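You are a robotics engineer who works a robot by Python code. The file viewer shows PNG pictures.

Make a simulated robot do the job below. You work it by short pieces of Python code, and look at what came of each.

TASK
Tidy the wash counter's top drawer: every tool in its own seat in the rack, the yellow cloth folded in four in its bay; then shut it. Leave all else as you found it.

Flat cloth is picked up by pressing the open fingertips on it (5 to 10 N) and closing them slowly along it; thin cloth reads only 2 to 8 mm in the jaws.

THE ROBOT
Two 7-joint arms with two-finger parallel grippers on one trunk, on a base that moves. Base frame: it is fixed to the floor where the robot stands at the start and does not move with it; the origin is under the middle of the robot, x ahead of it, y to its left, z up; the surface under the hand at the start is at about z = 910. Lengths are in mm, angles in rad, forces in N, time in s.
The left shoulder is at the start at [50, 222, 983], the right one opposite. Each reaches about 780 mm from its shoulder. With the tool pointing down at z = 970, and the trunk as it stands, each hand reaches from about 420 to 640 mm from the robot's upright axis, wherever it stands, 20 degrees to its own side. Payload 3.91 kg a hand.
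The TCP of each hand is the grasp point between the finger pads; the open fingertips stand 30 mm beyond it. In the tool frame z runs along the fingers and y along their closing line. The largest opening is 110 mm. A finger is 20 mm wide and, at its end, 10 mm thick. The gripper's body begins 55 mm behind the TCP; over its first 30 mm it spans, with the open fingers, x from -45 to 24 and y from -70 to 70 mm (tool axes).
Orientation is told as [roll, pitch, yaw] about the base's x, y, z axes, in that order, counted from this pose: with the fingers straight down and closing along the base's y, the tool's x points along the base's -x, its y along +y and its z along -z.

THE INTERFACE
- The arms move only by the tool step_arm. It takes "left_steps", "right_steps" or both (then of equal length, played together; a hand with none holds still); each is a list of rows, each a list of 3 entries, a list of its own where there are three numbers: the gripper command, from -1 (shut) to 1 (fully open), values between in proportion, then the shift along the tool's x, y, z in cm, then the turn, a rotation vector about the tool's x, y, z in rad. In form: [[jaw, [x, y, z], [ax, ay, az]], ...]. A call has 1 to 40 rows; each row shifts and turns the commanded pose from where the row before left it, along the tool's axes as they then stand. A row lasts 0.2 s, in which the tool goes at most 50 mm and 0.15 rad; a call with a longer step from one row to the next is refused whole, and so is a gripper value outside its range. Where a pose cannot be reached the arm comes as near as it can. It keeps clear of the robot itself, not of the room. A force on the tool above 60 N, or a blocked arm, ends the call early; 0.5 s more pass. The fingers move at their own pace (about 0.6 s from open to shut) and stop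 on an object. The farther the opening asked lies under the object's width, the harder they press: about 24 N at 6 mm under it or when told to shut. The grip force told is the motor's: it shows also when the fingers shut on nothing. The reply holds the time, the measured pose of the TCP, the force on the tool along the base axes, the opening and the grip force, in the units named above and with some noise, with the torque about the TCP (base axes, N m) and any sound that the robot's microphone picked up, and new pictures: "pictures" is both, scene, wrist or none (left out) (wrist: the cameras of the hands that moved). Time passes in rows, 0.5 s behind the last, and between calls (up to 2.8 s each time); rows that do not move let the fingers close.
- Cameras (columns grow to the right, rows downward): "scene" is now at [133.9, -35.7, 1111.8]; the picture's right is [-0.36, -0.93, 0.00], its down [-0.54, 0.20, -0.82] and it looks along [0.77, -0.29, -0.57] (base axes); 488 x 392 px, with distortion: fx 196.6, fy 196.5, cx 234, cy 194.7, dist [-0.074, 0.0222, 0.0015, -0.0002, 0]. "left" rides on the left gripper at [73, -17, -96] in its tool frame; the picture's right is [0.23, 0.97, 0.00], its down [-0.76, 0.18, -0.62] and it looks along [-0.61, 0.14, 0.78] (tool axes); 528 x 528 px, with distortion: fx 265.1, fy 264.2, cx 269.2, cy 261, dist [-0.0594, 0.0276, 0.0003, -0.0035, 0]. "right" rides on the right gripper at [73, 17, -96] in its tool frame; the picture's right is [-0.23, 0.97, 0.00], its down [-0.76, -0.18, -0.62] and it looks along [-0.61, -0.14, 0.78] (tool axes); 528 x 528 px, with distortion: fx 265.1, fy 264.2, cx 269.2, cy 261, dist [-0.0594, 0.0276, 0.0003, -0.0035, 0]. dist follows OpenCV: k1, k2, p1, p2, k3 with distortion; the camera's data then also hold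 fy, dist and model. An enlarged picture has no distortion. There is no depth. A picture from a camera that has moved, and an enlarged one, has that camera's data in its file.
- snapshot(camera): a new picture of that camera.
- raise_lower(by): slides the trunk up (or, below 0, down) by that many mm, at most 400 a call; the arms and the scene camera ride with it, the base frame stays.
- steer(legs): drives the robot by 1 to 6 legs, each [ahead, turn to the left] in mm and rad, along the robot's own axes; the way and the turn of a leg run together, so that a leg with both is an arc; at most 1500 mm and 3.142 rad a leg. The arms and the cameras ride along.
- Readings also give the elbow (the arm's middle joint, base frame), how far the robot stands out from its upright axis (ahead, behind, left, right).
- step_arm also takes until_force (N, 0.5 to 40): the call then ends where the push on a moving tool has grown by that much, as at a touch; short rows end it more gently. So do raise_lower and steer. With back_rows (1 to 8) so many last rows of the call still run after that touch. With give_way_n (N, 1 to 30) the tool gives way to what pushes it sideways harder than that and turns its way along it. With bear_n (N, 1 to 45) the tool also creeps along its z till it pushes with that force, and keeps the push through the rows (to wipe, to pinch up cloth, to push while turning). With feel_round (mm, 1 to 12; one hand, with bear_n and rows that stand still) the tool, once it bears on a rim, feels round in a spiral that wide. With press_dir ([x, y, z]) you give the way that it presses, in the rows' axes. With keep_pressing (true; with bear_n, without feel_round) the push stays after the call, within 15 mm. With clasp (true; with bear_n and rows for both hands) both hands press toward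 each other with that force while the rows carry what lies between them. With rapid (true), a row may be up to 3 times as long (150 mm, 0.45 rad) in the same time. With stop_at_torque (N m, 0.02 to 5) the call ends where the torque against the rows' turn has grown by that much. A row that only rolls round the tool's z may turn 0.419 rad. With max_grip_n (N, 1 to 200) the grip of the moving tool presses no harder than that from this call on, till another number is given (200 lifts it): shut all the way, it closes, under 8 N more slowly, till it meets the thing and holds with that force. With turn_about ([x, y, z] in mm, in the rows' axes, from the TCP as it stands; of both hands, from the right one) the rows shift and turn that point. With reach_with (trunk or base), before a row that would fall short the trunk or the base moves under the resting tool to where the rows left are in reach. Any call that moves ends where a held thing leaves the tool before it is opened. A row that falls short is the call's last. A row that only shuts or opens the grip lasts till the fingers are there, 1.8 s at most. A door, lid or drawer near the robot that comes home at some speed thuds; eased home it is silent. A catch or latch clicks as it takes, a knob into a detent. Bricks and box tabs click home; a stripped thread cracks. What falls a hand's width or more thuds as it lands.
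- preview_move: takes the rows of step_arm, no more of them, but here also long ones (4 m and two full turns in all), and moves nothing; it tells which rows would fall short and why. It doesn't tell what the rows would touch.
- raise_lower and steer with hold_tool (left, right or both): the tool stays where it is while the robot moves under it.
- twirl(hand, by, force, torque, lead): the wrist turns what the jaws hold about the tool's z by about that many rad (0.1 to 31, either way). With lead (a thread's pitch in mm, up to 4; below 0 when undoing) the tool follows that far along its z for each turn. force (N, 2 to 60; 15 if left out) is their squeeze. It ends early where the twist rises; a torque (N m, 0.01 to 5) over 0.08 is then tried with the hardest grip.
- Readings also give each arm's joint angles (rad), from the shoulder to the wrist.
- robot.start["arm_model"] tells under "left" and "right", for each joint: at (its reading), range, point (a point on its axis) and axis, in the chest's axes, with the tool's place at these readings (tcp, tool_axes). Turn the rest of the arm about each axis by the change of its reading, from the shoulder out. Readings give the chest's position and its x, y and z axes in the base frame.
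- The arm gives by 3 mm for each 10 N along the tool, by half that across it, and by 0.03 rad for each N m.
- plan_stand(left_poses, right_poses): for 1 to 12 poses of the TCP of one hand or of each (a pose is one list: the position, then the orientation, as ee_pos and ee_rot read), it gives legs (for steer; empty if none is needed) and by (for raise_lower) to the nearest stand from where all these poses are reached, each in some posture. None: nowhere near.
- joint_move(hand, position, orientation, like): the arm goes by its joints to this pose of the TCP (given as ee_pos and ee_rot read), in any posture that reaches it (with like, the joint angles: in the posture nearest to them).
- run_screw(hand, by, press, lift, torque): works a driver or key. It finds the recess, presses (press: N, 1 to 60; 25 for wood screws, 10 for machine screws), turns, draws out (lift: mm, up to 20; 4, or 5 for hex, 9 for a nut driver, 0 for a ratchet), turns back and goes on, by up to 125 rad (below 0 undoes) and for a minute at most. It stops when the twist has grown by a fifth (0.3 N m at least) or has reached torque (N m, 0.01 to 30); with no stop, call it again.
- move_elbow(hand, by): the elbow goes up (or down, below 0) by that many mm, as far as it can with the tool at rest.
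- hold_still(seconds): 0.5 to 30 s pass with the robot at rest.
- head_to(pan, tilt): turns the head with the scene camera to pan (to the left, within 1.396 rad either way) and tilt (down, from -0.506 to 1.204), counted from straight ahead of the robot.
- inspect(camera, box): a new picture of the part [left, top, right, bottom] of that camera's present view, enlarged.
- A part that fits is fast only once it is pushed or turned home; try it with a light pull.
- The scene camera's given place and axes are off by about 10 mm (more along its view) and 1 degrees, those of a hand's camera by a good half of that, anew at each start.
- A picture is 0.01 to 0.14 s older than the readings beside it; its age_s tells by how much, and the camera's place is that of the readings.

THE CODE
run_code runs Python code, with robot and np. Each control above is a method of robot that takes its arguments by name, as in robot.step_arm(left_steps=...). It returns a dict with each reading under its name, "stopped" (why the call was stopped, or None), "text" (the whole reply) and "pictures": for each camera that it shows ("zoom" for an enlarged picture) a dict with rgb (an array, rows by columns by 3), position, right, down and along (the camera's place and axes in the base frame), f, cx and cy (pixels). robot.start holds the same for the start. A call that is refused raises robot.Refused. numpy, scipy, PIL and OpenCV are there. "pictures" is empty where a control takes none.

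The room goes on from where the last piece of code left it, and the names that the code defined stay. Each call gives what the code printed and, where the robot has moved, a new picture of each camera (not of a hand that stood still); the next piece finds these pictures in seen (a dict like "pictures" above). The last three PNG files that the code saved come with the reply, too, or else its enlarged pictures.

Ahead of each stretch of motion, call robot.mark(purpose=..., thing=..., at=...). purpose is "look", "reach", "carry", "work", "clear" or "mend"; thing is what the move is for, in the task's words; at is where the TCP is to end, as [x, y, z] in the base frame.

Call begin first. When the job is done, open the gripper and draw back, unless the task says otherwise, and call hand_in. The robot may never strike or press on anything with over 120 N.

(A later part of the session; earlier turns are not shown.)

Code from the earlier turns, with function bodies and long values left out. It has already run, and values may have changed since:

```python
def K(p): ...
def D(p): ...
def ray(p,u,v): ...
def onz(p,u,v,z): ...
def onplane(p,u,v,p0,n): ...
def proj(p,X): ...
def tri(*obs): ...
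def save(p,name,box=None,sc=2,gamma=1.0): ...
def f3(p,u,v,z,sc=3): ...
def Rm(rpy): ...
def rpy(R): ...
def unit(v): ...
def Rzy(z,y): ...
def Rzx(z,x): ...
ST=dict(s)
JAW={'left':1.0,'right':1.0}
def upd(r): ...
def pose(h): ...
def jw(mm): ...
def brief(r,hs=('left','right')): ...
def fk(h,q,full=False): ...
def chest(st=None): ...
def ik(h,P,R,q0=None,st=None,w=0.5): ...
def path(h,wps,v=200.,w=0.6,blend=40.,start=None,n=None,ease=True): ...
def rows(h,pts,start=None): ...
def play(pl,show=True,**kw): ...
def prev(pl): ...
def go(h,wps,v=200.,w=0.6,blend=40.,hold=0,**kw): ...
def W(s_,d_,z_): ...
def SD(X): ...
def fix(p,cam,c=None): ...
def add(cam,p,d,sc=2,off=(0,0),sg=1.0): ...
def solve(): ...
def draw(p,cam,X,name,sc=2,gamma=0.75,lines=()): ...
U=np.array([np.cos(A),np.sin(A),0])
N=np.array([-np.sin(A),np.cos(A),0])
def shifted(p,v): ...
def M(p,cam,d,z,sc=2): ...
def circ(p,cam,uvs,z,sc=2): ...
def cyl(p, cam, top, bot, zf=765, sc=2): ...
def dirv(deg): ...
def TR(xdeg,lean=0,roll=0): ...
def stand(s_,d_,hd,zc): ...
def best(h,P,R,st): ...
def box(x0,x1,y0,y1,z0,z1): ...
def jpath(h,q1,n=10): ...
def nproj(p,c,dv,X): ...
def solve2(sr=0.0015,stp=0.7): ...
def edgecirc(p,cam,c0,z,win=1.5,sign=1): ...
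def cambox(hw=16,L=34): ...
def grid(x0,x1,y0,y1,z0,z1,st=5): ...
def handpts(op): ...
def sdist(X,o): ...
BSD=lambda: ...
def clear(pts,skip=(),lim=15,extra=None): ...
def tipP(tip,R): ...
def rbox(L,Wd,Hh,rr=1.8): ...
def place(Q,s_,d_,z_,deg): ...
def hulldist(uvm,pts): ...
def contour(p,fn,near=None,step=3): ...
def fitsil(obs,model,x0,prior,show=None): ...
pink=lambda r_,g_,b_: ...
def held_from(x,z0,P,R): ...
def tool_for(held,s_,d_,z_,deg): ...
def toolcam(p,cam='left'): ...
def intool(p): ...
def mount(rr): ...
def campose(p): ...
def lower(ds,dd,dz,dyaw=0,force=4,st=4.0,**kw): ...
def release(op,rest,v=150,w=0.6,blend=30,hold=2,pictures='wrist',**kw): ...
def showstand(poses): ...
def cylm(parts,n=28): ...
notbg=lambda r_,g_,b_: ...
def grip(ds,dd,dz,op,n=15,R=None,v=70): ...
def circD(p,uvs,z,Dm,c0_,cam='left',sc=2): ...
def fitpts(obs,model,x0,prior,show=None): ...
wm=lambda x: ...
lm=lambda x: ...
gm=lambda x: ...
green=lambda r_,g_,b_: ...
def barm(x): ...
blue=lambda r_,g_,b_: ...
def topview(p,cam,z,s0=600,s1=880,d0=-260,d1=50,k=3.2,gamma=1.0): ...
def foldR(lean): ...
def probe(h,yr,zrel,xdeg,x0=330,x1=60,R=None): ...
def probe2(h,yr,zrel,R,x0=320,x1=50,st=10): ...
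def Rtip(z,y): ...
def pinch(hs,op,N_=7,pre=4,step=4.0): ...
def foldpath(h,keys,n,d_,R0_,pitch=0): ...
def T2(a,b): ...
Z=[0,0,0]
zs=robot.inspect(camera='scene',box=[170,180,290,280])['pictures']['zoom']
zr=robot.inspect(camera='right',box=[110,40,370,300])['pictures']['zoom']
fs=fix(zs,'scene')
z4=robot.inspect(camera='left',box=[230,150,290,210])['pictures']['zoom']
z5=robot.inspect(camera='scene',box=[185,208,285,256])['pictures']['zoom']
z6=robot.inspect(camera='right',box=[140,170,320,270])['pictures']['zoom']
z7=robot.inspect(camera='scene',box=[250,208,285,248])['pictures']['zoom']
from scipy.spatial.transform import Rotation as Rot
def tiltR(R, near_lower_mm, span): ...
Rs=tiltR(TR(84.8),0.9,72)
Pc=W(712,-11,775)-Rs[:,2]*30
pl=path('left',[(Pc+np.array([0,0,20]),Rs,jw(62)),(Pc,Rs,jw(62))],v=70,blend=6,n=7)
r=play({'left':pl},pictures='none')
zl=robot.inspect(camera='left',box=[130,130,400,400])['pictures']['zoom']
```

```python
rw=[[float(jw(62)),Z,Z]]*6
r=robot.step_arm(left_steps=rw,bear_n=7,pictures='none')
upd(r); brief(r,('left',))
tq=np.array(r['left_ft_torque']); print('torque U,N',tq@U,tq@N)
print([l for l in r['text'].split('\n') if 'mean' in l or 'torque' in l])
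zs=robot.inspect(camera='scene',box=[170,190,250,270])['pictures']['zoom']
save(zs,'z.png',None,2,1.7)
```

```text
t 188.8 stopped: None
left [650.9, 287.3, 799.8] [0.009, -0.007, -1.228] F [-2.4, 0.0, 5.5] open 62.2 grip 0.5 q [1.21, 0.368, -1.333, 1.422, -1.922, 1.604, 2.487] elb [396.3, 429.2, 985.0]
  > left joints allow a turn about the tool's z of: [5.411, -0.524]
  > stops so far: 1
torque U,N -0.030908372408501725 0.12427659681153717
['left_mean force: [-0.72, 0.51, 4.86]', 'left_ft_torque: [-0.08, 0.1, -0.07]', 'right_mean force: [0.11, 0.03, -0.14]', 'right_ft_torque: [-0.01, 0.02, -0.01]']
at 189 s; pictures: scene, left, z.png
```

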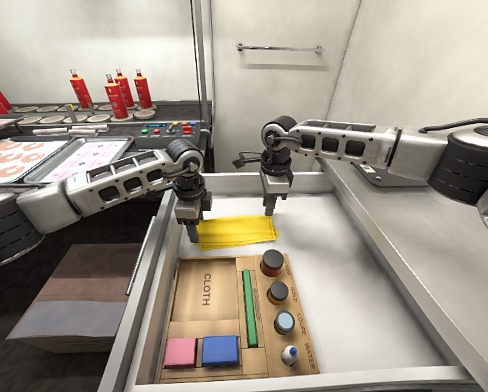

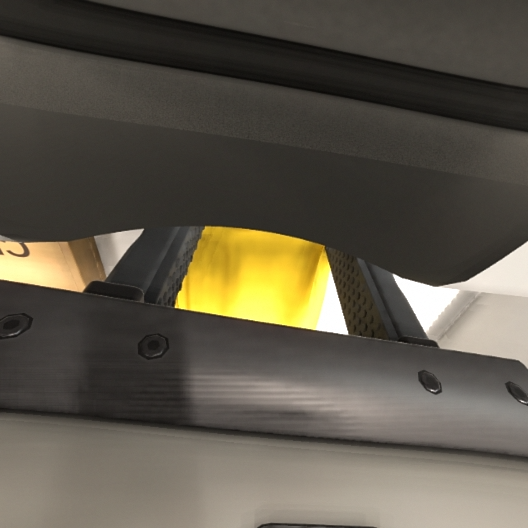

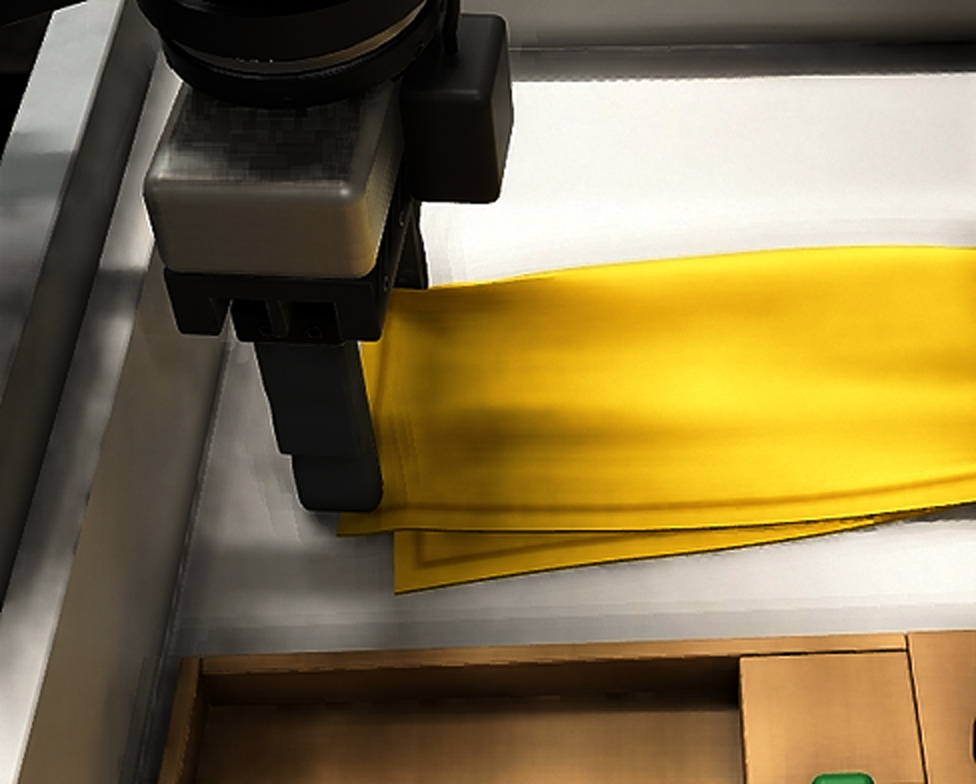

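```python
robot.mark(purpose='work',thing='yellow cloth',at=pose('left')[0].tolist())
rw=[[float(jw(o)),Z,Z] for o in (66,70,74,77.5,81,81)]
r=robot.step_arm(left_steps=rw,bear_n=7,pictures='none')
JAW['left']=jw(81)
upd(r); brief(r,('left',))
tq=np.array(r['left_ft_torque']); print('torque U,N',tq@U,tq@N)
zs=robot.inspect(camera='scene',box=[170,180,290,280])['pictures']['zoom']
save(zs,'z.png',None,2,1.7)
```

```text
t 190.2 stopped: None
left [651.8, 287.8, 799.1] [0.008, -0.012, -1.232] F [0.1, -0.1, 7.6] open 80.6 grip 0.0 q [1.21, 0.367, -1.332, 1.417, -1.918, 1.602, 2.48] elb [395.6, 427.4, 981.7]
  > left joints allow a turn about the tool's z of: [5.411, -0.524]
  > stops so far: 1
torque U,N -0.02328347451675943 0.16479647998190805
at 190 s; pictures: scene, left, z.png
```

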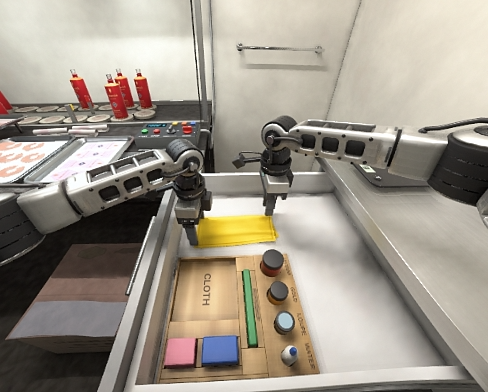

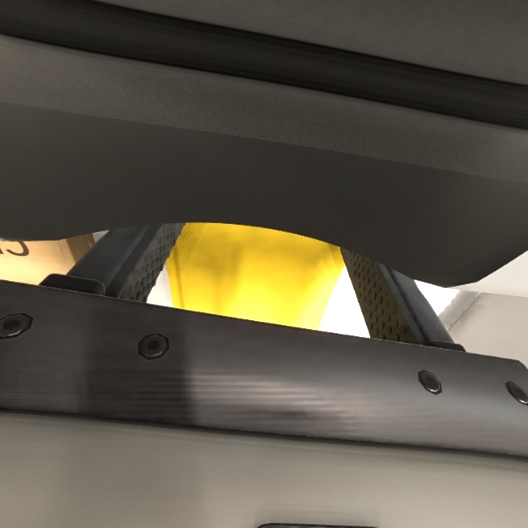

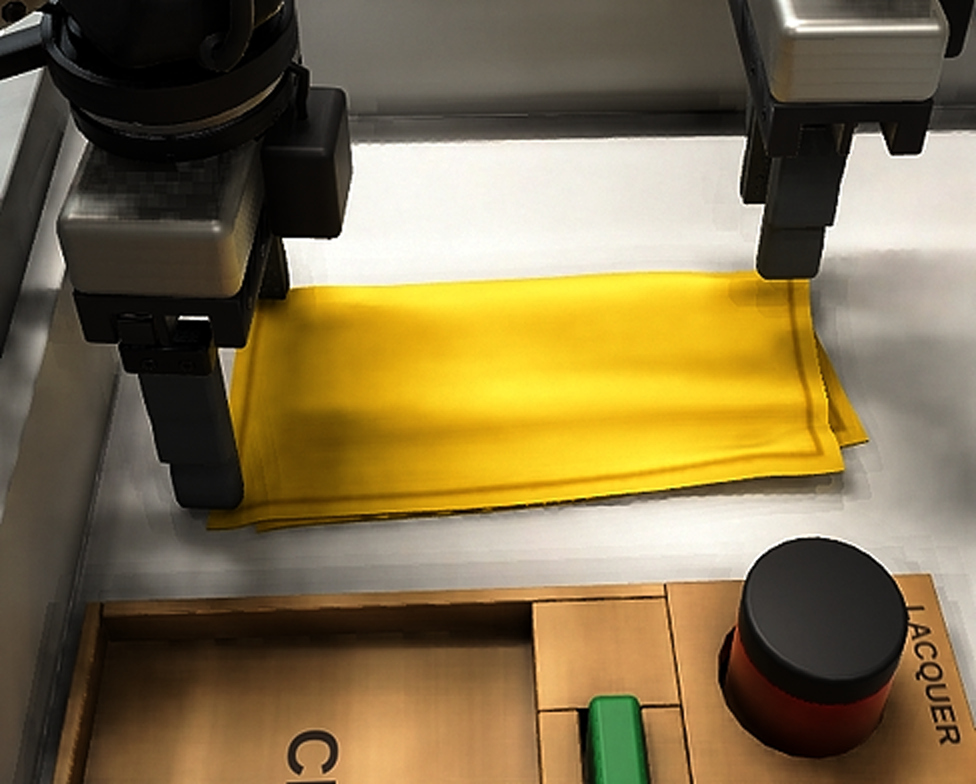

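```python
robot.mark(purpose='clear',thing='yellow cloth',at=W(712,-11,870).tolist())
pl=path('left',[(W(712,-11,870),Rs,jw(81))],v=110,n=5)
r=play({'left':pl},pictures='none')
zs=robot.inspect(camera='scene',box=[170,180,290,280])['pictures']['zoom']
zl=robot.inspect(camera='left',box=[150,110,400,360])['pictures']['zoom']
zr=robot.inspect(camera='right',box=[110,40,370,300])['pictures']['zoom']
save(zs,'z.png',None,2,1.6); save(zl,'zl.png',None,2,1.5); save(zr,'zr.png',None,2,1.9)
```

```text
t 191.6 stopped: None
left [649.5, 285.1, 867.4] [0.017, 0.009, -1.23] F [0.3, 0.6, 0.7] open 81.2 grip 0.1 q [1.318, 0.367, -1.279, 1.471, -1.847, 1.74, 2.525] elb [401.8, 435.8, 1012.9]
  > left joints allow a turn about the tool's z of: [5.411, -0.524]
  > stops so far: 1
at 192 s; pictures: scene, left, z.png, zl.png, zr.png
```

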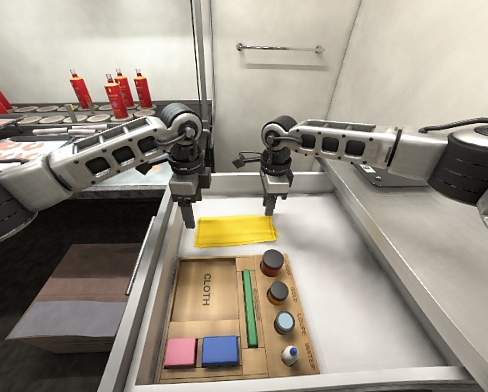

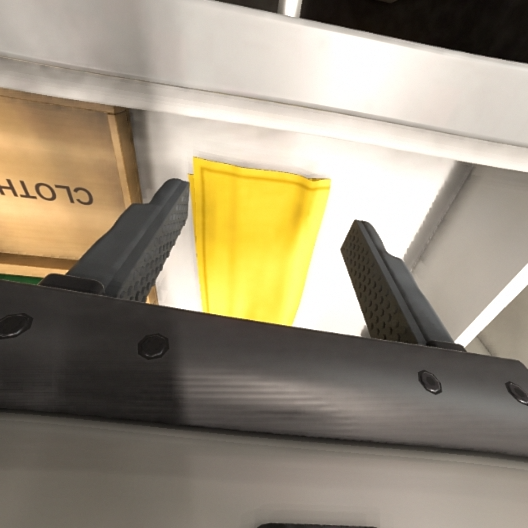

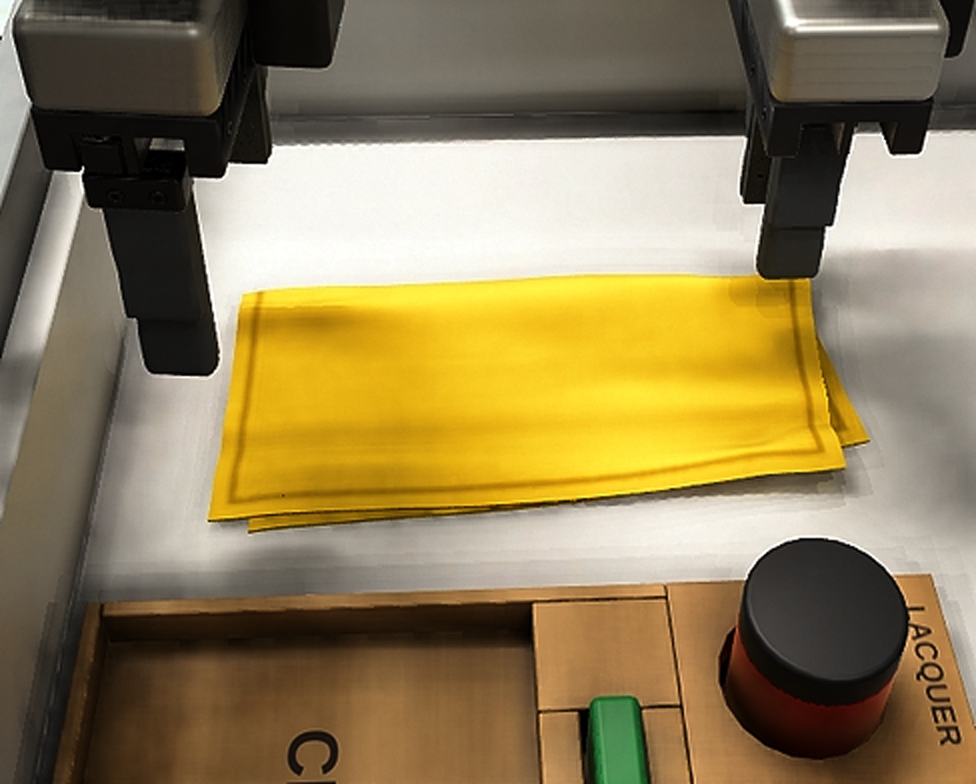

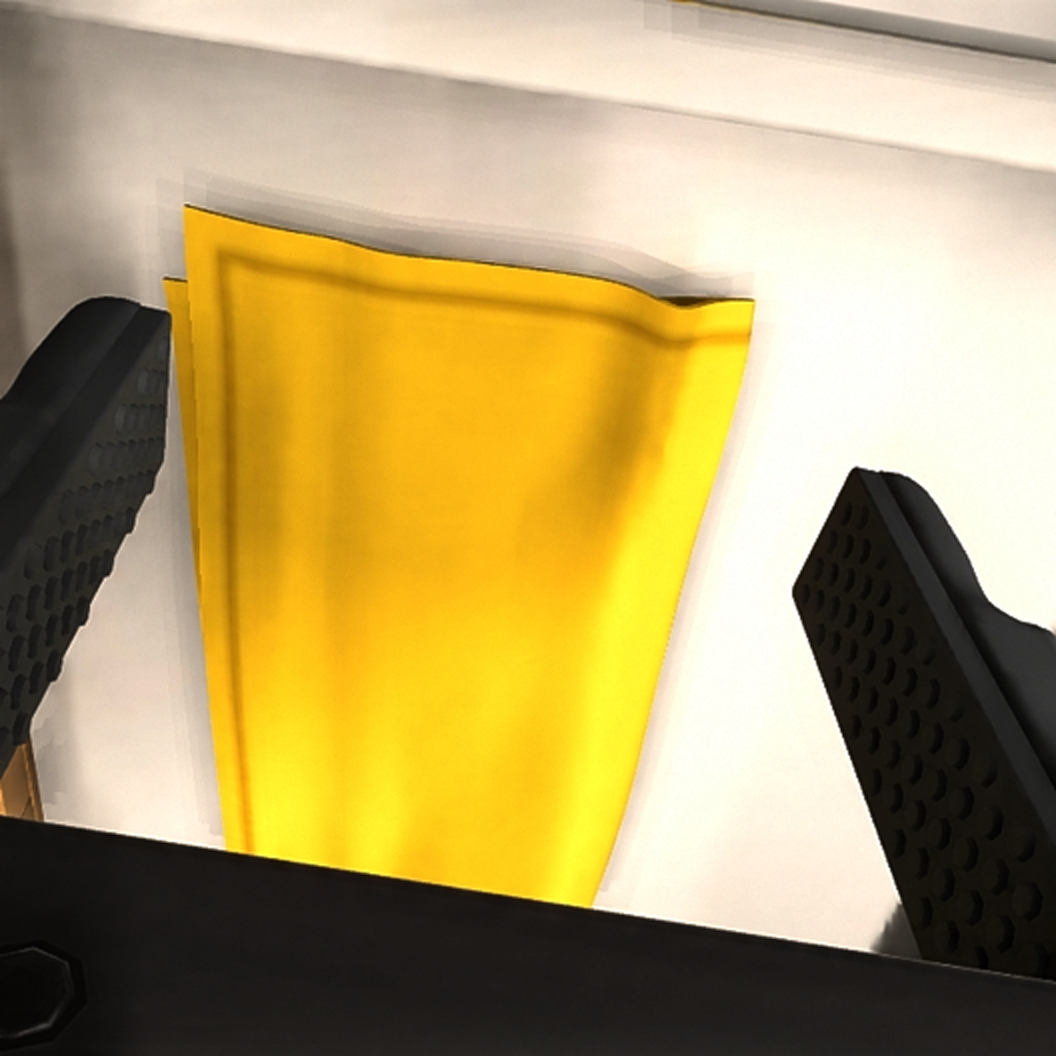

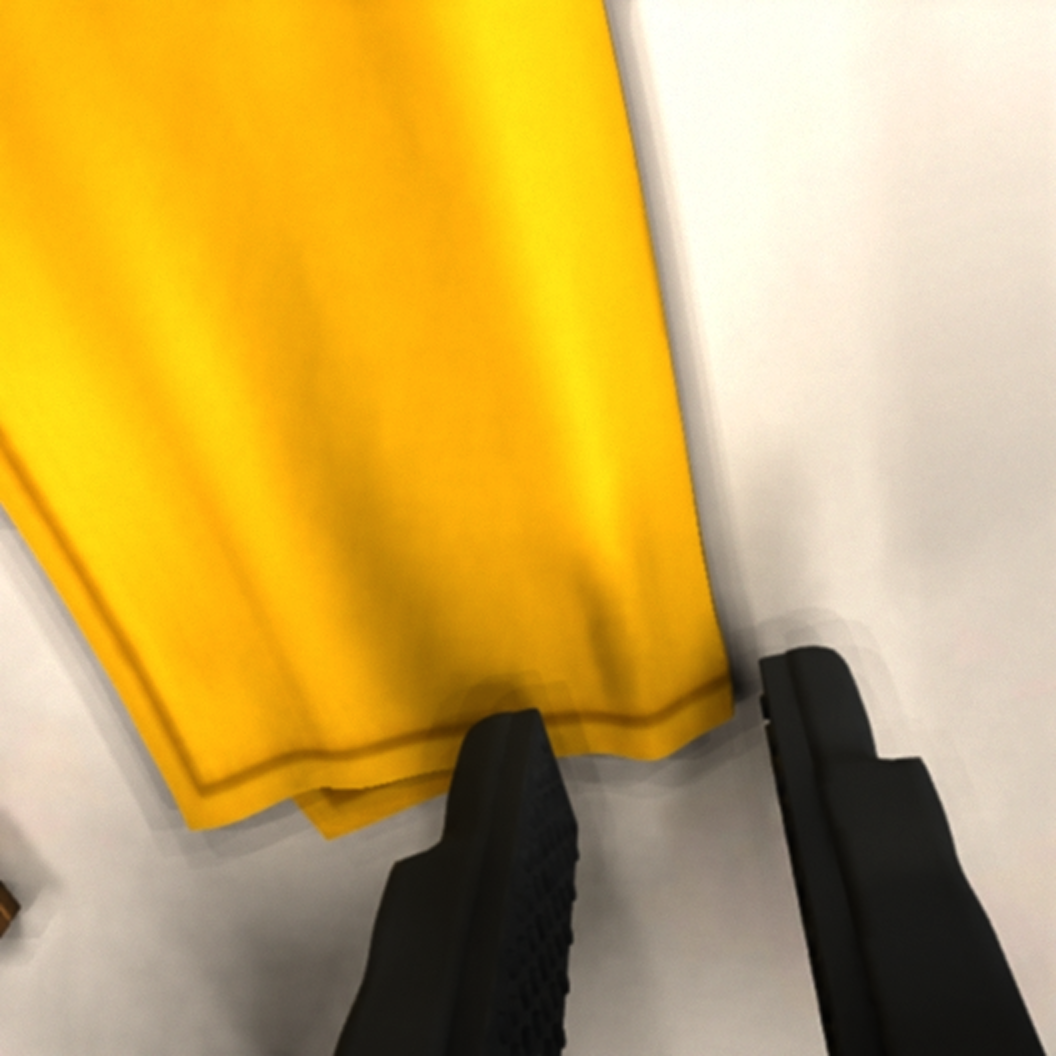

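```python
fs=fix(zs,'scene'); fl=fix(zl,'left')
for nm,a,b in [('topL',(208,520),(185,205)),('botL',(248,532),(164,278)),('foldL',(243,294),(754,300))]:
    t=T2(a,b); print(nm,SD(t[0]).round(1),t[1])
for nm,a,b in [('topR',(845,468),(191,829)),('botR',(870,442),(328,839)),('hemvalley',(832,427),(310,787)),('ridge',(809,280),(651,761))]:
    t=tri((fs,a[0]/2,a[1]/2),(zr,b[0]/2,b[1]/2)); print(nm,SD(t[0]).round(1),t[1])
for zz in [767,770,775,780]:
    M(zr,'right',{'foldR':(733,716),'fold2':(712,590),'fold3':(680,400),'fold4':(604,2),'botR':(328,839),'botE':(448,793),'ridge':(651,761),'topE':(400,783)},zz) if False else None
    print(zz,{k:SD(onz(zr,u/2,v/2,zz)).round(1)[:2].tolist() for k,(u,v) in {'foldR':(733,716),'fold2':(712,590),'fold3':(680,400),'botR':(328,839),'botE':(448,793),'ridge':(651,761),'topE':(400,783)}.items()})
M(zs,'scene',{'botR':(870,442),'botE':(819,343),'botN':(838,447)},767)
M(zs,'scene',{'topE':(828,400),'topE2':(819,343)},775)
```

```text
topL [657.8  -8.7 768.3] [0.3, 0.3]
botL [653.5 -21.7 767.3] [0.2, 0.2]
foldL [755.2 -11.1 769.2] [0.2, 0.2]
topR [ 664.7 -214.1  775.7] [1.0, 1.0]
botR [ 682.2 -227.8  765.7] [1.1, 1.1]
hemvalley [ 685.8 -214.6  769.6] [1.5, 1.5]
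ridge [ 747.5 -218.3  777. ] [0.9, 0.9]
767 {'foldR': [761.8, -217.7], 'fold2': [762.6, -194.8], 'fold3': [763.4, -166.2], 'botR': [683.0, -225.7], 'botE': [708.5, -221.2], 'ridge': [746.0, -223.2], 'topE': [700.8, -217.2]}
770 {'foldR': [761.9, -216.0], 'fold2': [762.6, -193.5], 'fold3': [763.5, -165.6], 'botR': [684.5, -223.9], 'botE': [709.6, -219.5], 'ridge': [746.4, -221.4], 'topE': [702.0, -215.6]}
775 {'foldR': [762.1, -213.3], 'fold2': [762.8, -191.5], 'fold3': [763.6, -164.4], 'botR': [687.2, -220.9], 'botE': [711.4, -216.7], 'ridge': [747.1, -218.5], 'topE': [704.1, -212.8]}
780 {'foldR': [762.2, -210.5], 'fold2': [762.9, -189.4], 'fold3': [763.7, -163.2], 'botR': [689.8, -217.9], 'botE': [713.2, -213.8], 'ridge': [747.7, -215.6], 'topE': [706.2, -210.1]}
botR [ 682.  -228.4  767. ]; botE [ 726.5 -219.9  767. ]; botN [ 680.3 -217.1  767. ]; 
topE [ 694.  -215.3  775. ]; topE2 [ 719.6 -217.4  775. ];
at 192 s; pictures: none, as the robot has not moved
```

```python
PRr,RRr=pose('right'); op=r['right_opening']
for nm,(u,v),sg in [('far',(761,658),1),('near',(538,711),-1)]:
    X=PRr+RRr@np.array([10,0,30])+U*sg*op/2
    print(nm,SD(X).round(1),SD(onz(zr,u/2,v/2,X[2])).round(1))
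Rs2=tiltR(TR(98),0.6,66)
Pc=W(726.5,-224,777)-Rs2[:,2]*30
robot.mark(purpose='mend',thing='yellow cloth',at=(Pc-np.array([0,0,8])).tolist())
pr=path('right',[(Pc+np.array([0,0,17]),Rs2,jw(55.5)),(Pc,Rs2,jw(55.5))],v=70,blend=6,n=6)
for a in pr: print(SD(a[0]).round(0),round(a[2],2))
prev({'right':pr})
r=play({'right':pr},pictures='none')
zs=robot.inspect(camera='scene',box=[240,200,300,260])['pictures']['zoom']
zr=robot.inspect(camera='right',box=[110,110,400,400])['pictures']['zoom']
save(zs,'z.png',None,2,1.6); save(zr,'zr.png',None,2,1.6)
```

```text
far [ 762.  -192.7  802. ] [ 768.  -190.9  802. ]
near [ 734.9 -192.7  802. ] [ 737.5 -191.6  802. ]
[ 744. -207.  831.] -0.41
[ 737. -214.  828.] -0.24
[ 729. -221.  825.] -0.06
[ 726. -224.  818.] 0.01
[ 726. -224.  810.] 0.01
[ 726. -224.  807.] 0.01
6 rows: every row is in reach
t 193.1 stopped: None
right [753.1, 100.4, 809.0] [0.004, -0.001, -0.998] F [-0.4, -0.3, -0.1] open 55.2 grip 0.1 q [1.499, 0.508, -1.733, 1.424, -1.609, 1.367, -0.787] elb [672.0, -171.5, 1056.0]
  > right joints allow a turn about the tool's z of: [3.84, -2.094]
  > stops so far: 1
at 193 s; pictures: scene, right, z.png, zr.png
```

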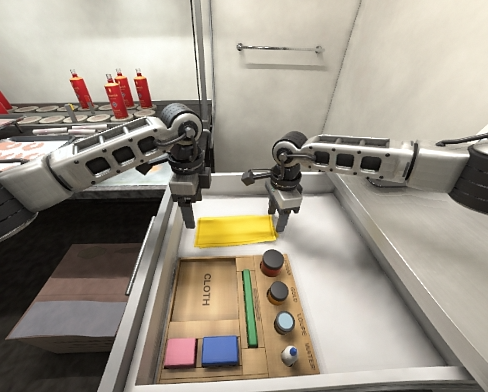

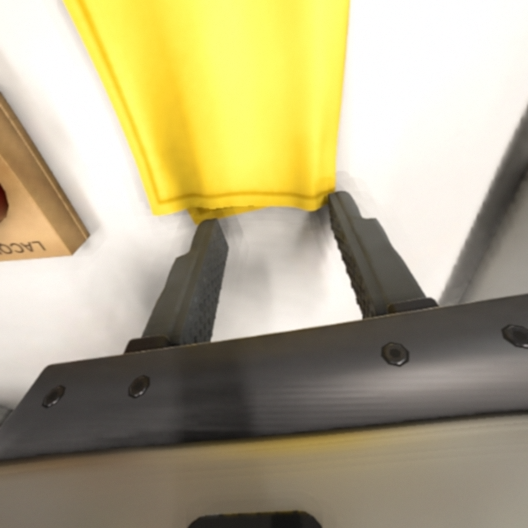

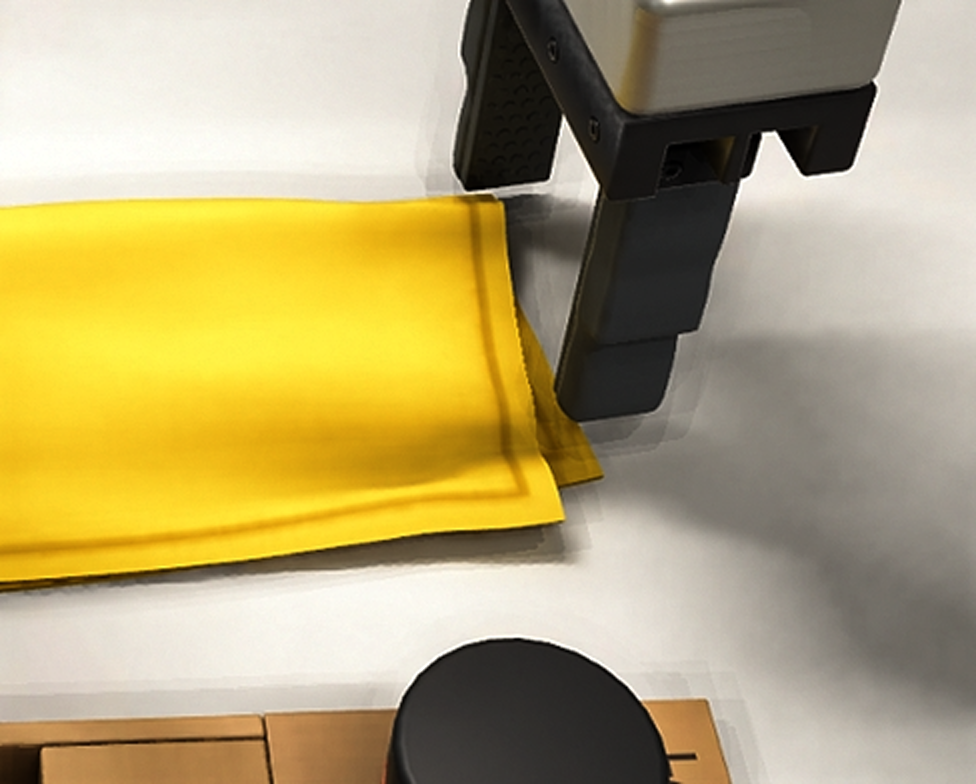

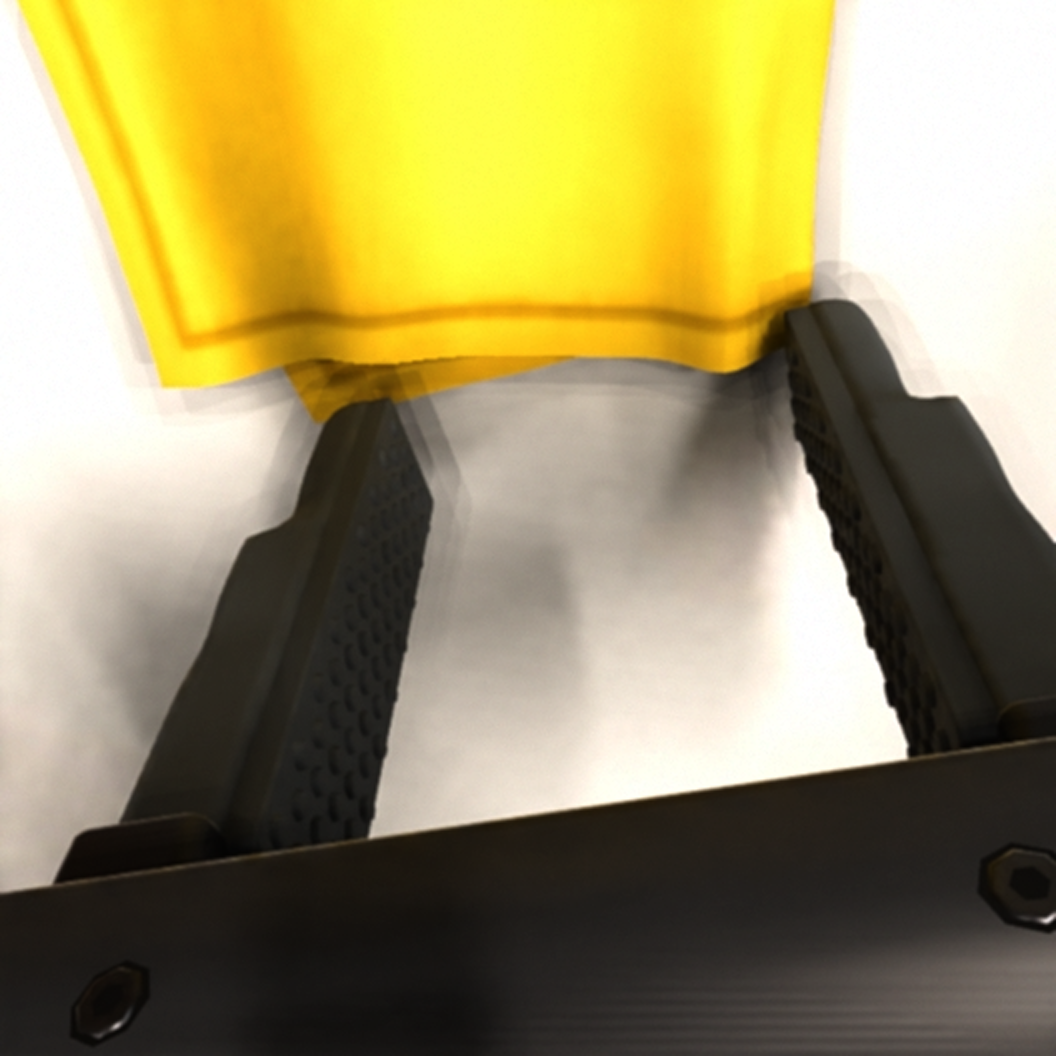

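```python
j=float(jw(55.5))
print(Rs2[:,0]@N, Rs2[:,1]@U)
rw=[[j,[0.15,-0.18,0],Z]]+[[j,Z,Z]]*7
r=robot.step_arm(right_steps=rw,bear_n=7,pictures='none')
upd(r); brief(r,('right',))
tq=np.array(r['right_ft_torque']); F=np.array(r['right_force']); print('torque U,N',tq@U,tq@N,'Fu',F@U)
print([l for l in r['text'].split('\n') if 'mean' in l])
zs=robot.inspect(camera='scene',box=[240,200,300,260])['pictures']['zoom']
zr=robot.inspect(camera='right',box=[110,110,400,400])['pictures']['zoom']
save(zs,'z.png',None,2,1.6); save(zr,'zr.png',None,2,1.9)
```

```text
0.9902680687415704 0.990227148855259
t 194.9 stopped: None
right [751.1, 100.2, 800.0] [0.008, 0.001, -0.999] F [1.0, -1.2, 5.9] open 55.1 grip 0.1 q [1.484, 0.504, -1.738, 1.424, -1.623, 1.347, -0.78] elb [676.0, -169.6, 1055.3]
  > right joints allow a turn about the tool's z of: [3.84, -2.094]
  > stops so far: 1
torque U,N 0.018901467934973146 -0.030703981987735433 Fu 0.4072427359113716
['left_mean force: [0.02, 0.0, 0.08]', 'right_mean force: [0.02, -0.96, 4.75]']
at 195 s; pictures: scene, right, z.png, zr.png
```

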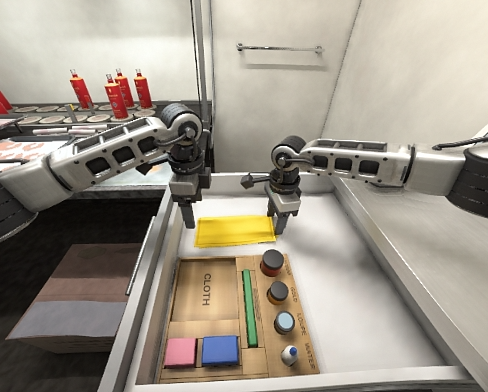

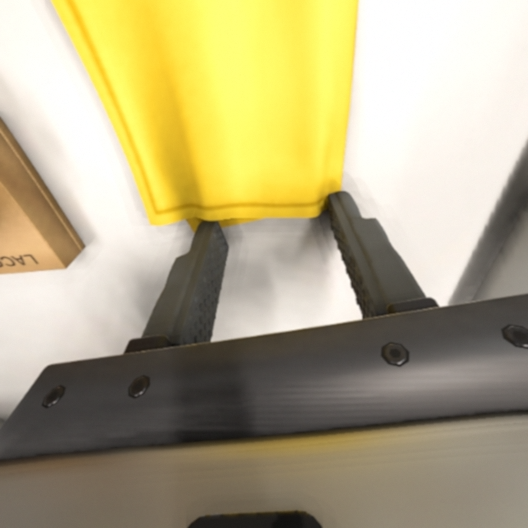

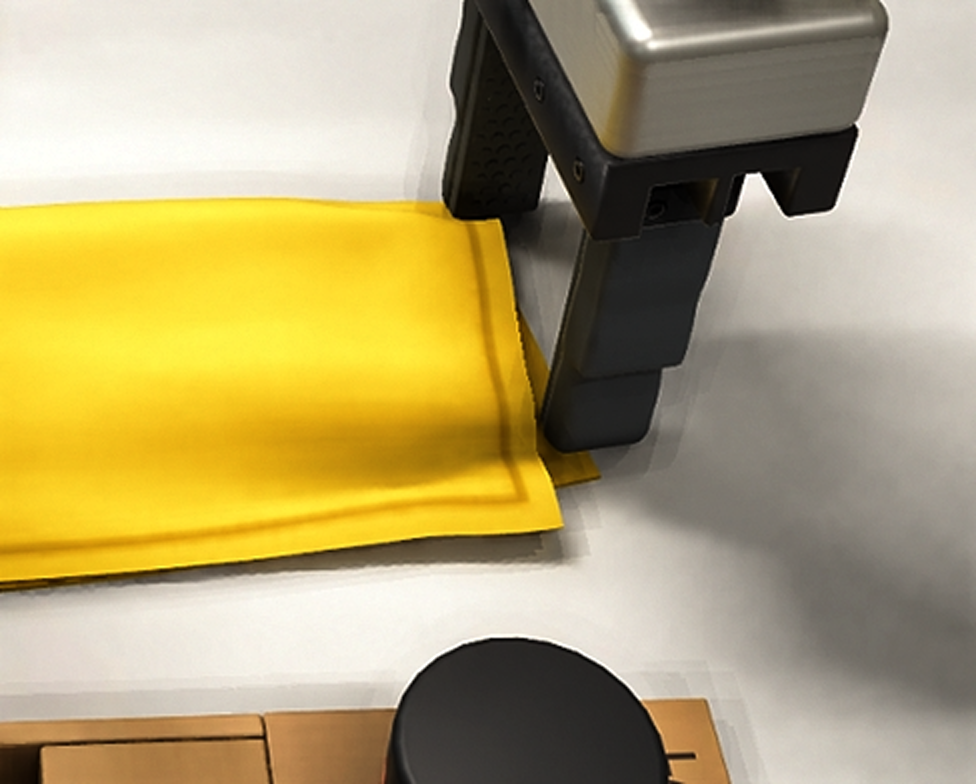

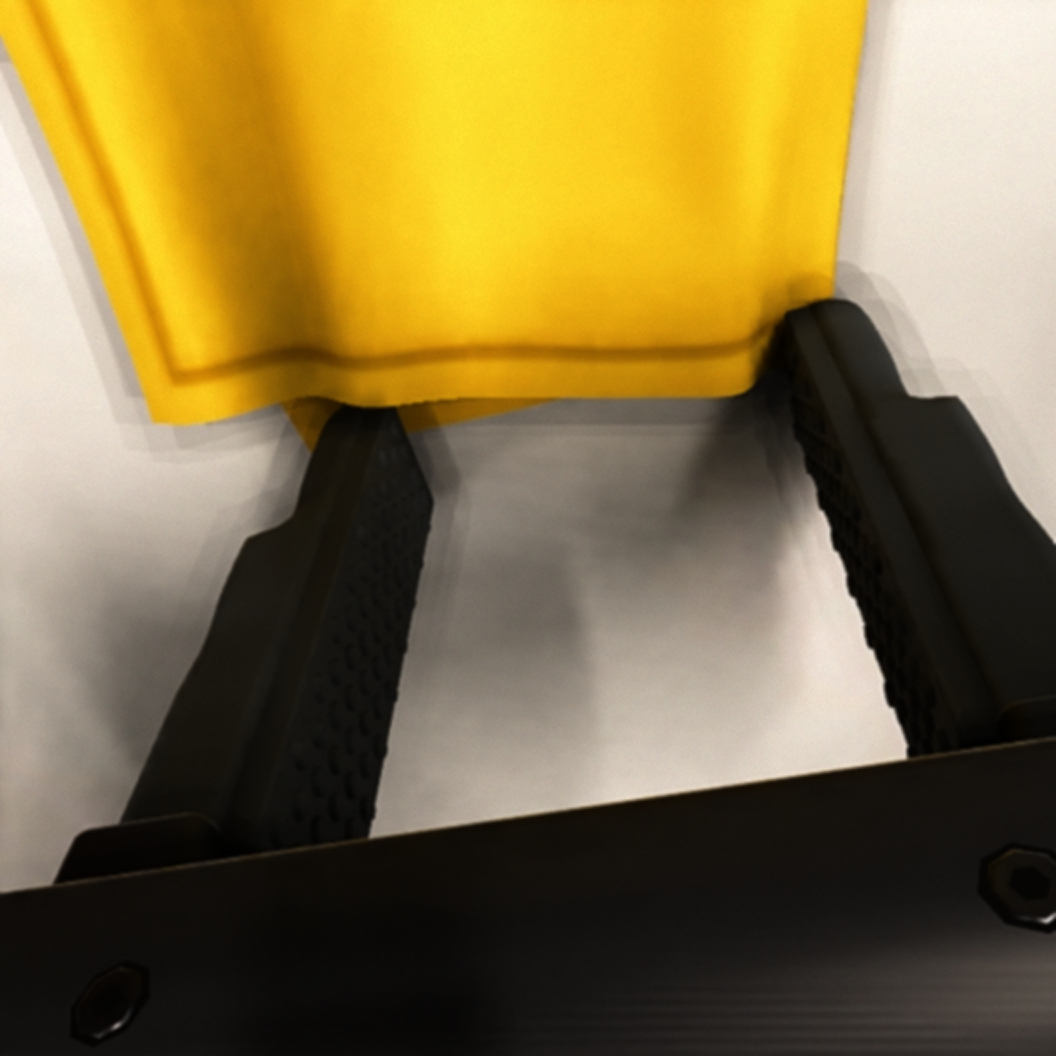

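```python
robot.mark(purpose='work',thing='yellow cloth',at=pose('right')[0].tolist())
rw=[[float(jw(o)),Z,Z] for o in (59,63,67,70.5,74,77.5,77.5)]
r=robot.step_arm(right_steps=rw,bear_n=7,pictures='none')
JAW['right']=jw(77.5)
upd(r); brief(r,('right',))
zs=robot.inspect(camera='scene',box=[180,180,300,280])['pictures']['zoom']
zr=robot.inspect(camera='right',box=[110,110,400,400])['pictures']['zoom']
save(zs,'z.png',None,2,1.6); save(zr,'zr.png',None,2,1.9)
```

```text
t 196.6 stopped: None
right [751.3, 100.7, 799.9] [0.008, 0.003, -0.999] F [0.2, -0.6, 7.8] open 77.3 grip 0.0 q [1.484, 0.504, -1.737, 1.422, -1.623, 1.347, -0.782] elb [676.0, -169.6, 1055.3]
  > right joints allow a turn about the tool's z of: [3.84, -2.094]
  > stops so far: 1
at 197 s; pictures: scene, right, z.png, zr.png
```

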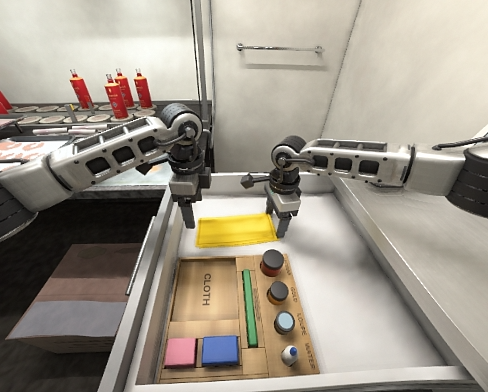

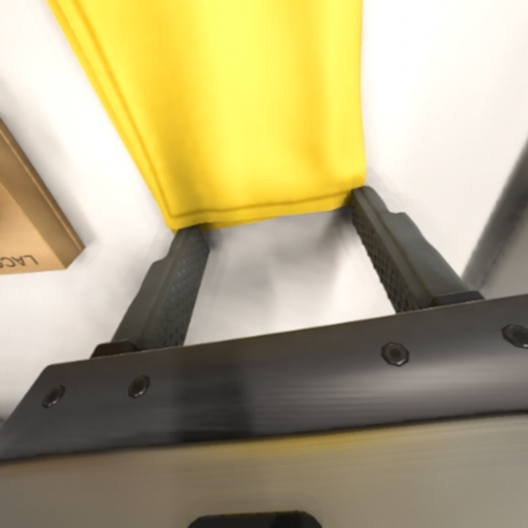

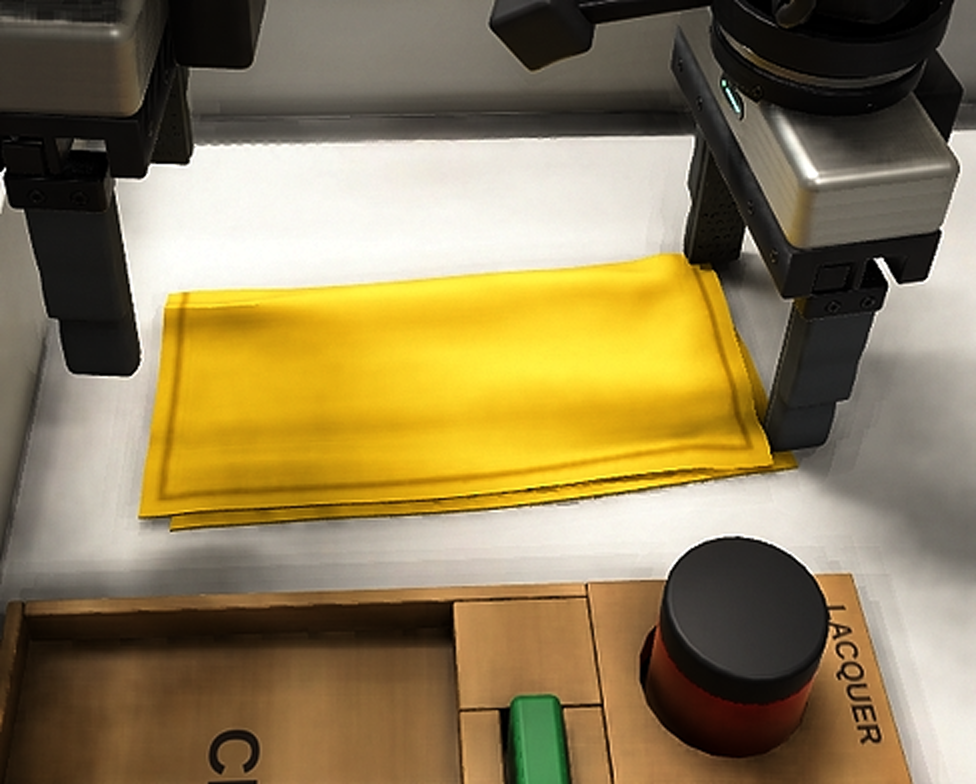

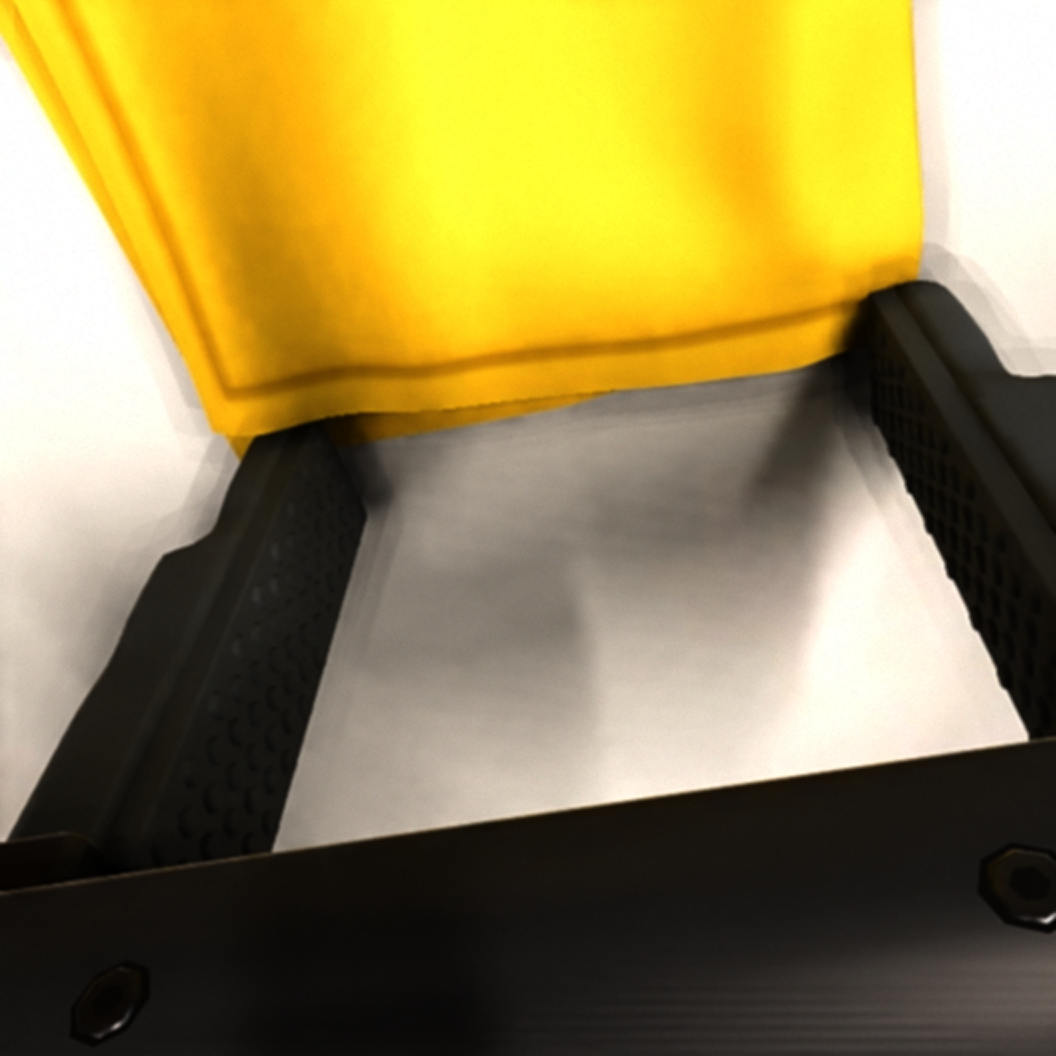

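```python
print(type(ST), list(ST.keys()) if isinstance(ST,dict) else '')
am=robot.start['arm_model']['left']
try:
    print([ (j['range']) for j in am['joints']])
except Exception as e: print(am.keys() if isinstance(am,dict) else type(am))
q=np.array(r['left_joint angles']); print(q)
out=ik('left',*pose('left'),q0=q); print(out)
```

```text
<class 'dict'> ['stopped', 'text', 'time', 'left_ee_pos', 'left_ee_rot', 'left_force', 'left_ft_torque', 'left_opening', 'left_finger_force', 'left_joint angles', 'left_elbow', 'right_ee_pos', 'right_ee_rot', 'right_force', 'right_ft_torque', 'right_opening', 'right_finger_force', 'right_joint angles', 'right_elbow', 'trunk travel left (down, up)', 'robot x, y, heading', 'stands out', 'chest position', 'chest axes', 'head pan, tilt', 'pictures', 'arm_model', "left joints allow a turn about the tool's z of", 'stopped in row 17 (left hand)', 'stopped in row 3 (left hand)', 'stopped in row 7 (left hand)', 'stopped in row 8 (left hand)', 'left hand out of reach, approached as far as the arm can', 'the trunk leant on something, up to 35 N', 'stops so far', 'stopped in leg 1', "right joints allow a turn about the tool's z of", 'left_mean force', 'right_mean force']
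dict_keys(['at', 'range', 'point', 'axis', 'slides', 'tcp', 'tool_axes'])
[ 1.3  0.4 -1.3  1.5 -1.8  1.7  2.5]
(array([ 1.3,  0.4, -1.3,  1.5, -1.8,  1.7,  2.5]), np.float64(1.470791576403071e-05), np.float64(6.512205073627463e-08), array([ 404.2,  432.7, 1013.1]))
at 197 s; pictures: none, as the robot has not moved
```

```python
np.set_printoptions(precision=2,suppress=True,linewidth=200)
print(np.array(am['range']))
Zv=np.array([0,0,1.])
def hR(pitch,xs,yaw=0):
    zd=(-N*np.cos(np.radians(yaw))+U*np.sin(np.radians(yaw)))*np.cos(np.radians(pitch))-Zv*np.sin(np.radians(pitch))
    return Rzx(zd,xs*U)
for xs,q7 in ((1,1.0),(-1,-2.1)):
  for pitch in (25,40):
    print('xs',xs,'pitch',pitch)
    q0=q.copy(); q0[6]=q7
    R_=hR(pitch,xs)
    for d in (150,109,0,-120,-240,-368,-320):
        P=W(629,d,805+9*np.sin(np.radians(pitch)))
        q1,ep,er,el=ik('left',P,R_,q0=q0); q0=q1
        print(d,q1,round(ep,1),round(er,3),SD(el).round(0))
```

```text
[[-1.15  2.97]
 [-0.4   2.57]
 [-2.57  2.57]
 [ 0.03  2.51]
 [-2.86  2.86]
 [-2.01  2.01]
 [-3.    3.  ]]
xs 1 pitch 25
150 [ 0.25  0.8  -0.2   1.55 -1.2   1.49  0.13] 0.0 0.0 [341. 345. 878.]
109 [ 0.25  0.74 -0.25  1.63 -1.26  1.42  0.21] 0.0 0.0 [346. 333. 868.]
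0 [ 0.32  0.56 -0.42  1.75 -1.47  1.27  0.41] 0.0 0.0 [369. 287. 841.]
-120 [ 0.41  0.31 -0.61  1.72 -1.74  1.15  0.59] 0.0 0.0 [401. 216. 822.]
-240 [ 0.51  0.03 -0.76  1.51 -1.95  1.04  0.69] 0.0 0.0 [428. 129. 825.]
-368 [ 0.64 -0.32 -0.85  1.08 -2.04  0.88  0.65] 0.0 0.0 [447.  27. 863.]
-320 [ 0.58 -0.18 -0.83  1.28 -2.03  0.95  0.69] 0.0 0.0 [441.  67. 843.]
xs 1 pitch 40
150 [ 0.64  1.14 -0.86  1.69 -1.07  1.16  0.19] 0.0 0.0 [363. 400. 976.]
109 [ 0.67  1.08 -0.9   1.76 -1.16  1.1   0.31] 0.0 0.0 [376. 390. 965.]
0 [ 0.75  0.85 -1.01  1.84 -1.42  0.99  0.64] 0.0 0.0 [422. 347. 933.]
-120 [ 0.84  0.52 -1.13  1.77 -1.7   0.95  0.94] 0.0 0.0 [475. 268. 907.]
-240 [ 0.9   0.17 -1.22  1.53 -1.88  0.92  1.09] 0.0 0.0 [509. 166. 901.]
-368 [ 0.97 -0.26 -1.26  1.05 -1.91  0.85  1.05] 0.0 0.0 [508.  40. 925.]
-320 [ 0.95 -0.09 -1.25  1.27 -1.92  0.88  1.1 ] 0.0 0.0 [514.  89. 912.]
xs -1 pitch 25
150 [ 0.22  0.67 -0.06  1.55 -1.33  1.61 -2.97] 0.0 0.0 [342. 320. 855.]
109 [ 0.22  0.62 -0.11  1.63 -1.38  1.55 -2.9 ] 0.0 0.0 [345. 306. 845.]
0 [ 0.27  0.44 -0.28  1.75 -1.58  1.4  -2.72] 0.0 0.0 [361. 257. 822.]
-120 [ 0.34  0.21 -0.48  1.72 -1.83  1.28 -2.58] 0.0 0.0 [387. 187. 809.]
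-240 [ 0.43 -0.06 -0.65  1.52 -2.04  1.14 -2.5 ] 0.0 0.0 [411. 107. 817.]
-368 [ 0.58 -0.37 -0.74  1.08 -2.13  0.94 -2.53] 0.0 0.0 [433.  14. 859.]
-320 [ 0.52 -0.24 -0.73  1.28 -2.11  1.02 -2.5 ] 0.0 0.0 [426.  51. 838.]
xs -1 pitch 40
150 [ 0.63  1.14 -0.85  1.69 -1.07  1.16 -2.95] 0.0 0.0 [363. 399. 975.]
109 [ 0.66  1.08 -0.89  1.76 -1.16  1.1  -2.83] 0.0 0.0 [376. 390. 964.]
0 [ 0.75  0.85 -1.    1.84 -1.43  1.   -2.5 ] 0.0 0.0 [422. 347. 932.]
-120 [ 0.83  0.52 -1.12  1.77 -1.71  0.96 -2.2 ] 0.0 0.0 [474. 268. 905.]
-240 [ 0.9   0.17 -1.21  1.53 -1.88  0.93 -2.05] 0.0 0.0 [508. 166. 900.]
-368 [ 0.97 -0.26 -1.25  1.05 -1.92  0.85 -2.09] 0.0 0.0 [508.  39. 924.]
-320 [ 0.94 -0.09 -1.24  1.27 -1.93  0.89 -2.04] 0.0 0.0 [513.  89. 911.]
at 197 s; pictures: none, as the robot has not moved
```

```python
Rh=hR(25,1)
bar=W(629,101,805)
Pg=bar-Rh[:,2]*9
Ppre=Pg-Rh[:,2]*55
print(SD(Pg),SD(Ppre))
from scipy.spatial.transform import Slerp
def sl(Ra,Rb,t): return Slerp([0,1],Rot.from_matrix([Ra,Rb]))(t).as_matrix()
Rl0=pose('left')[1]
n=18
pl=path('left',[(W(703,12,922),sl(Rl0,Rh,0.17),jw(65)),(W(665,125,915),sl(Rl0,Rh,0.62),jw(45)),(Ppre,Rh,jw(32))],v=150,w=0.6,blend=35,n=n)
Rc=TR(4)
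pr=path('right',[(W(725,-222,832),Rs2,jw(77.5)),(W(712,-119,832),Rc,jw(26))],v=150,w=0.6,blend=12,n=n)
for a,b in zip(pl,pr): print(SD(a[0]).round(0),round(a[2],2),SD(b[0]).round(0),round(b[2],2), round(np.degrees(np.arctan2(b[1][:,0]@N,b[1][:,0]@U))))
print(clear(pl)); print(clear(pr))
prev({'left':pl,'right':pr})
```

```text
[629.   109.16 808.8 ] [629.   159.   832.05]
[708.  -7. 878.] 0.42 [ 725. -222.  815.] 0.41 98
[706.   1. 897.] 0.31 [ 725. -220.  832.] 0.39 96
[703.  11. 913.] 0.21 [ 724. -213.  832.] 0.33 90
[699.  24. 920.] 0.15 [ 723. -206.  832.] 0.27 84
[694.  38. 920.] 0.1 [ 722. -200.  832.] 0.2 77
[689.  54. 919.] 0.05 [ 721. -193.  832.] 0.14 71
[684.  69. 918.] -0.0 [ 720. -186.  832.] 0.08 65
[679.  84. 918.] -0.05 [ 720. -179.  832.] 0.02 59
[674.  99. 917.] -0.1 [ 719. -173.  832.] -0.04 53
[669. 114. 915.] -0.15 [ 718. -166.  832.] -0.1 47
[663. 125. 909.] -0.19 [ 717. -159.  832.] -0.16 41
[658. 132. 898.] -0.23 [ 716. -153.  832.] -0.22 35
[652. 137. 885.] -0.27 [ 715. -146.  832.] -0.28 28
[646. 143. 872.] -0.31 [ 715. -139.  832.] -0.34 22
[640. 148. 858.] -0.34 [ 714. -132.  832.] -0.41 16
[635. 154. 845.] -0.38 [ 713. -126.  832.] -0.47 10
[631. 157. 836.] -0.41 [ 712. -121.  832.] -0.51 6
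[629. 159. 832.] -0.42 [ 712. -119.  832.] -0.53 4
{('tip', 'front'): 4.3}
{}
18 rows: every row is in reach
at 197 s; pictures: scene
```

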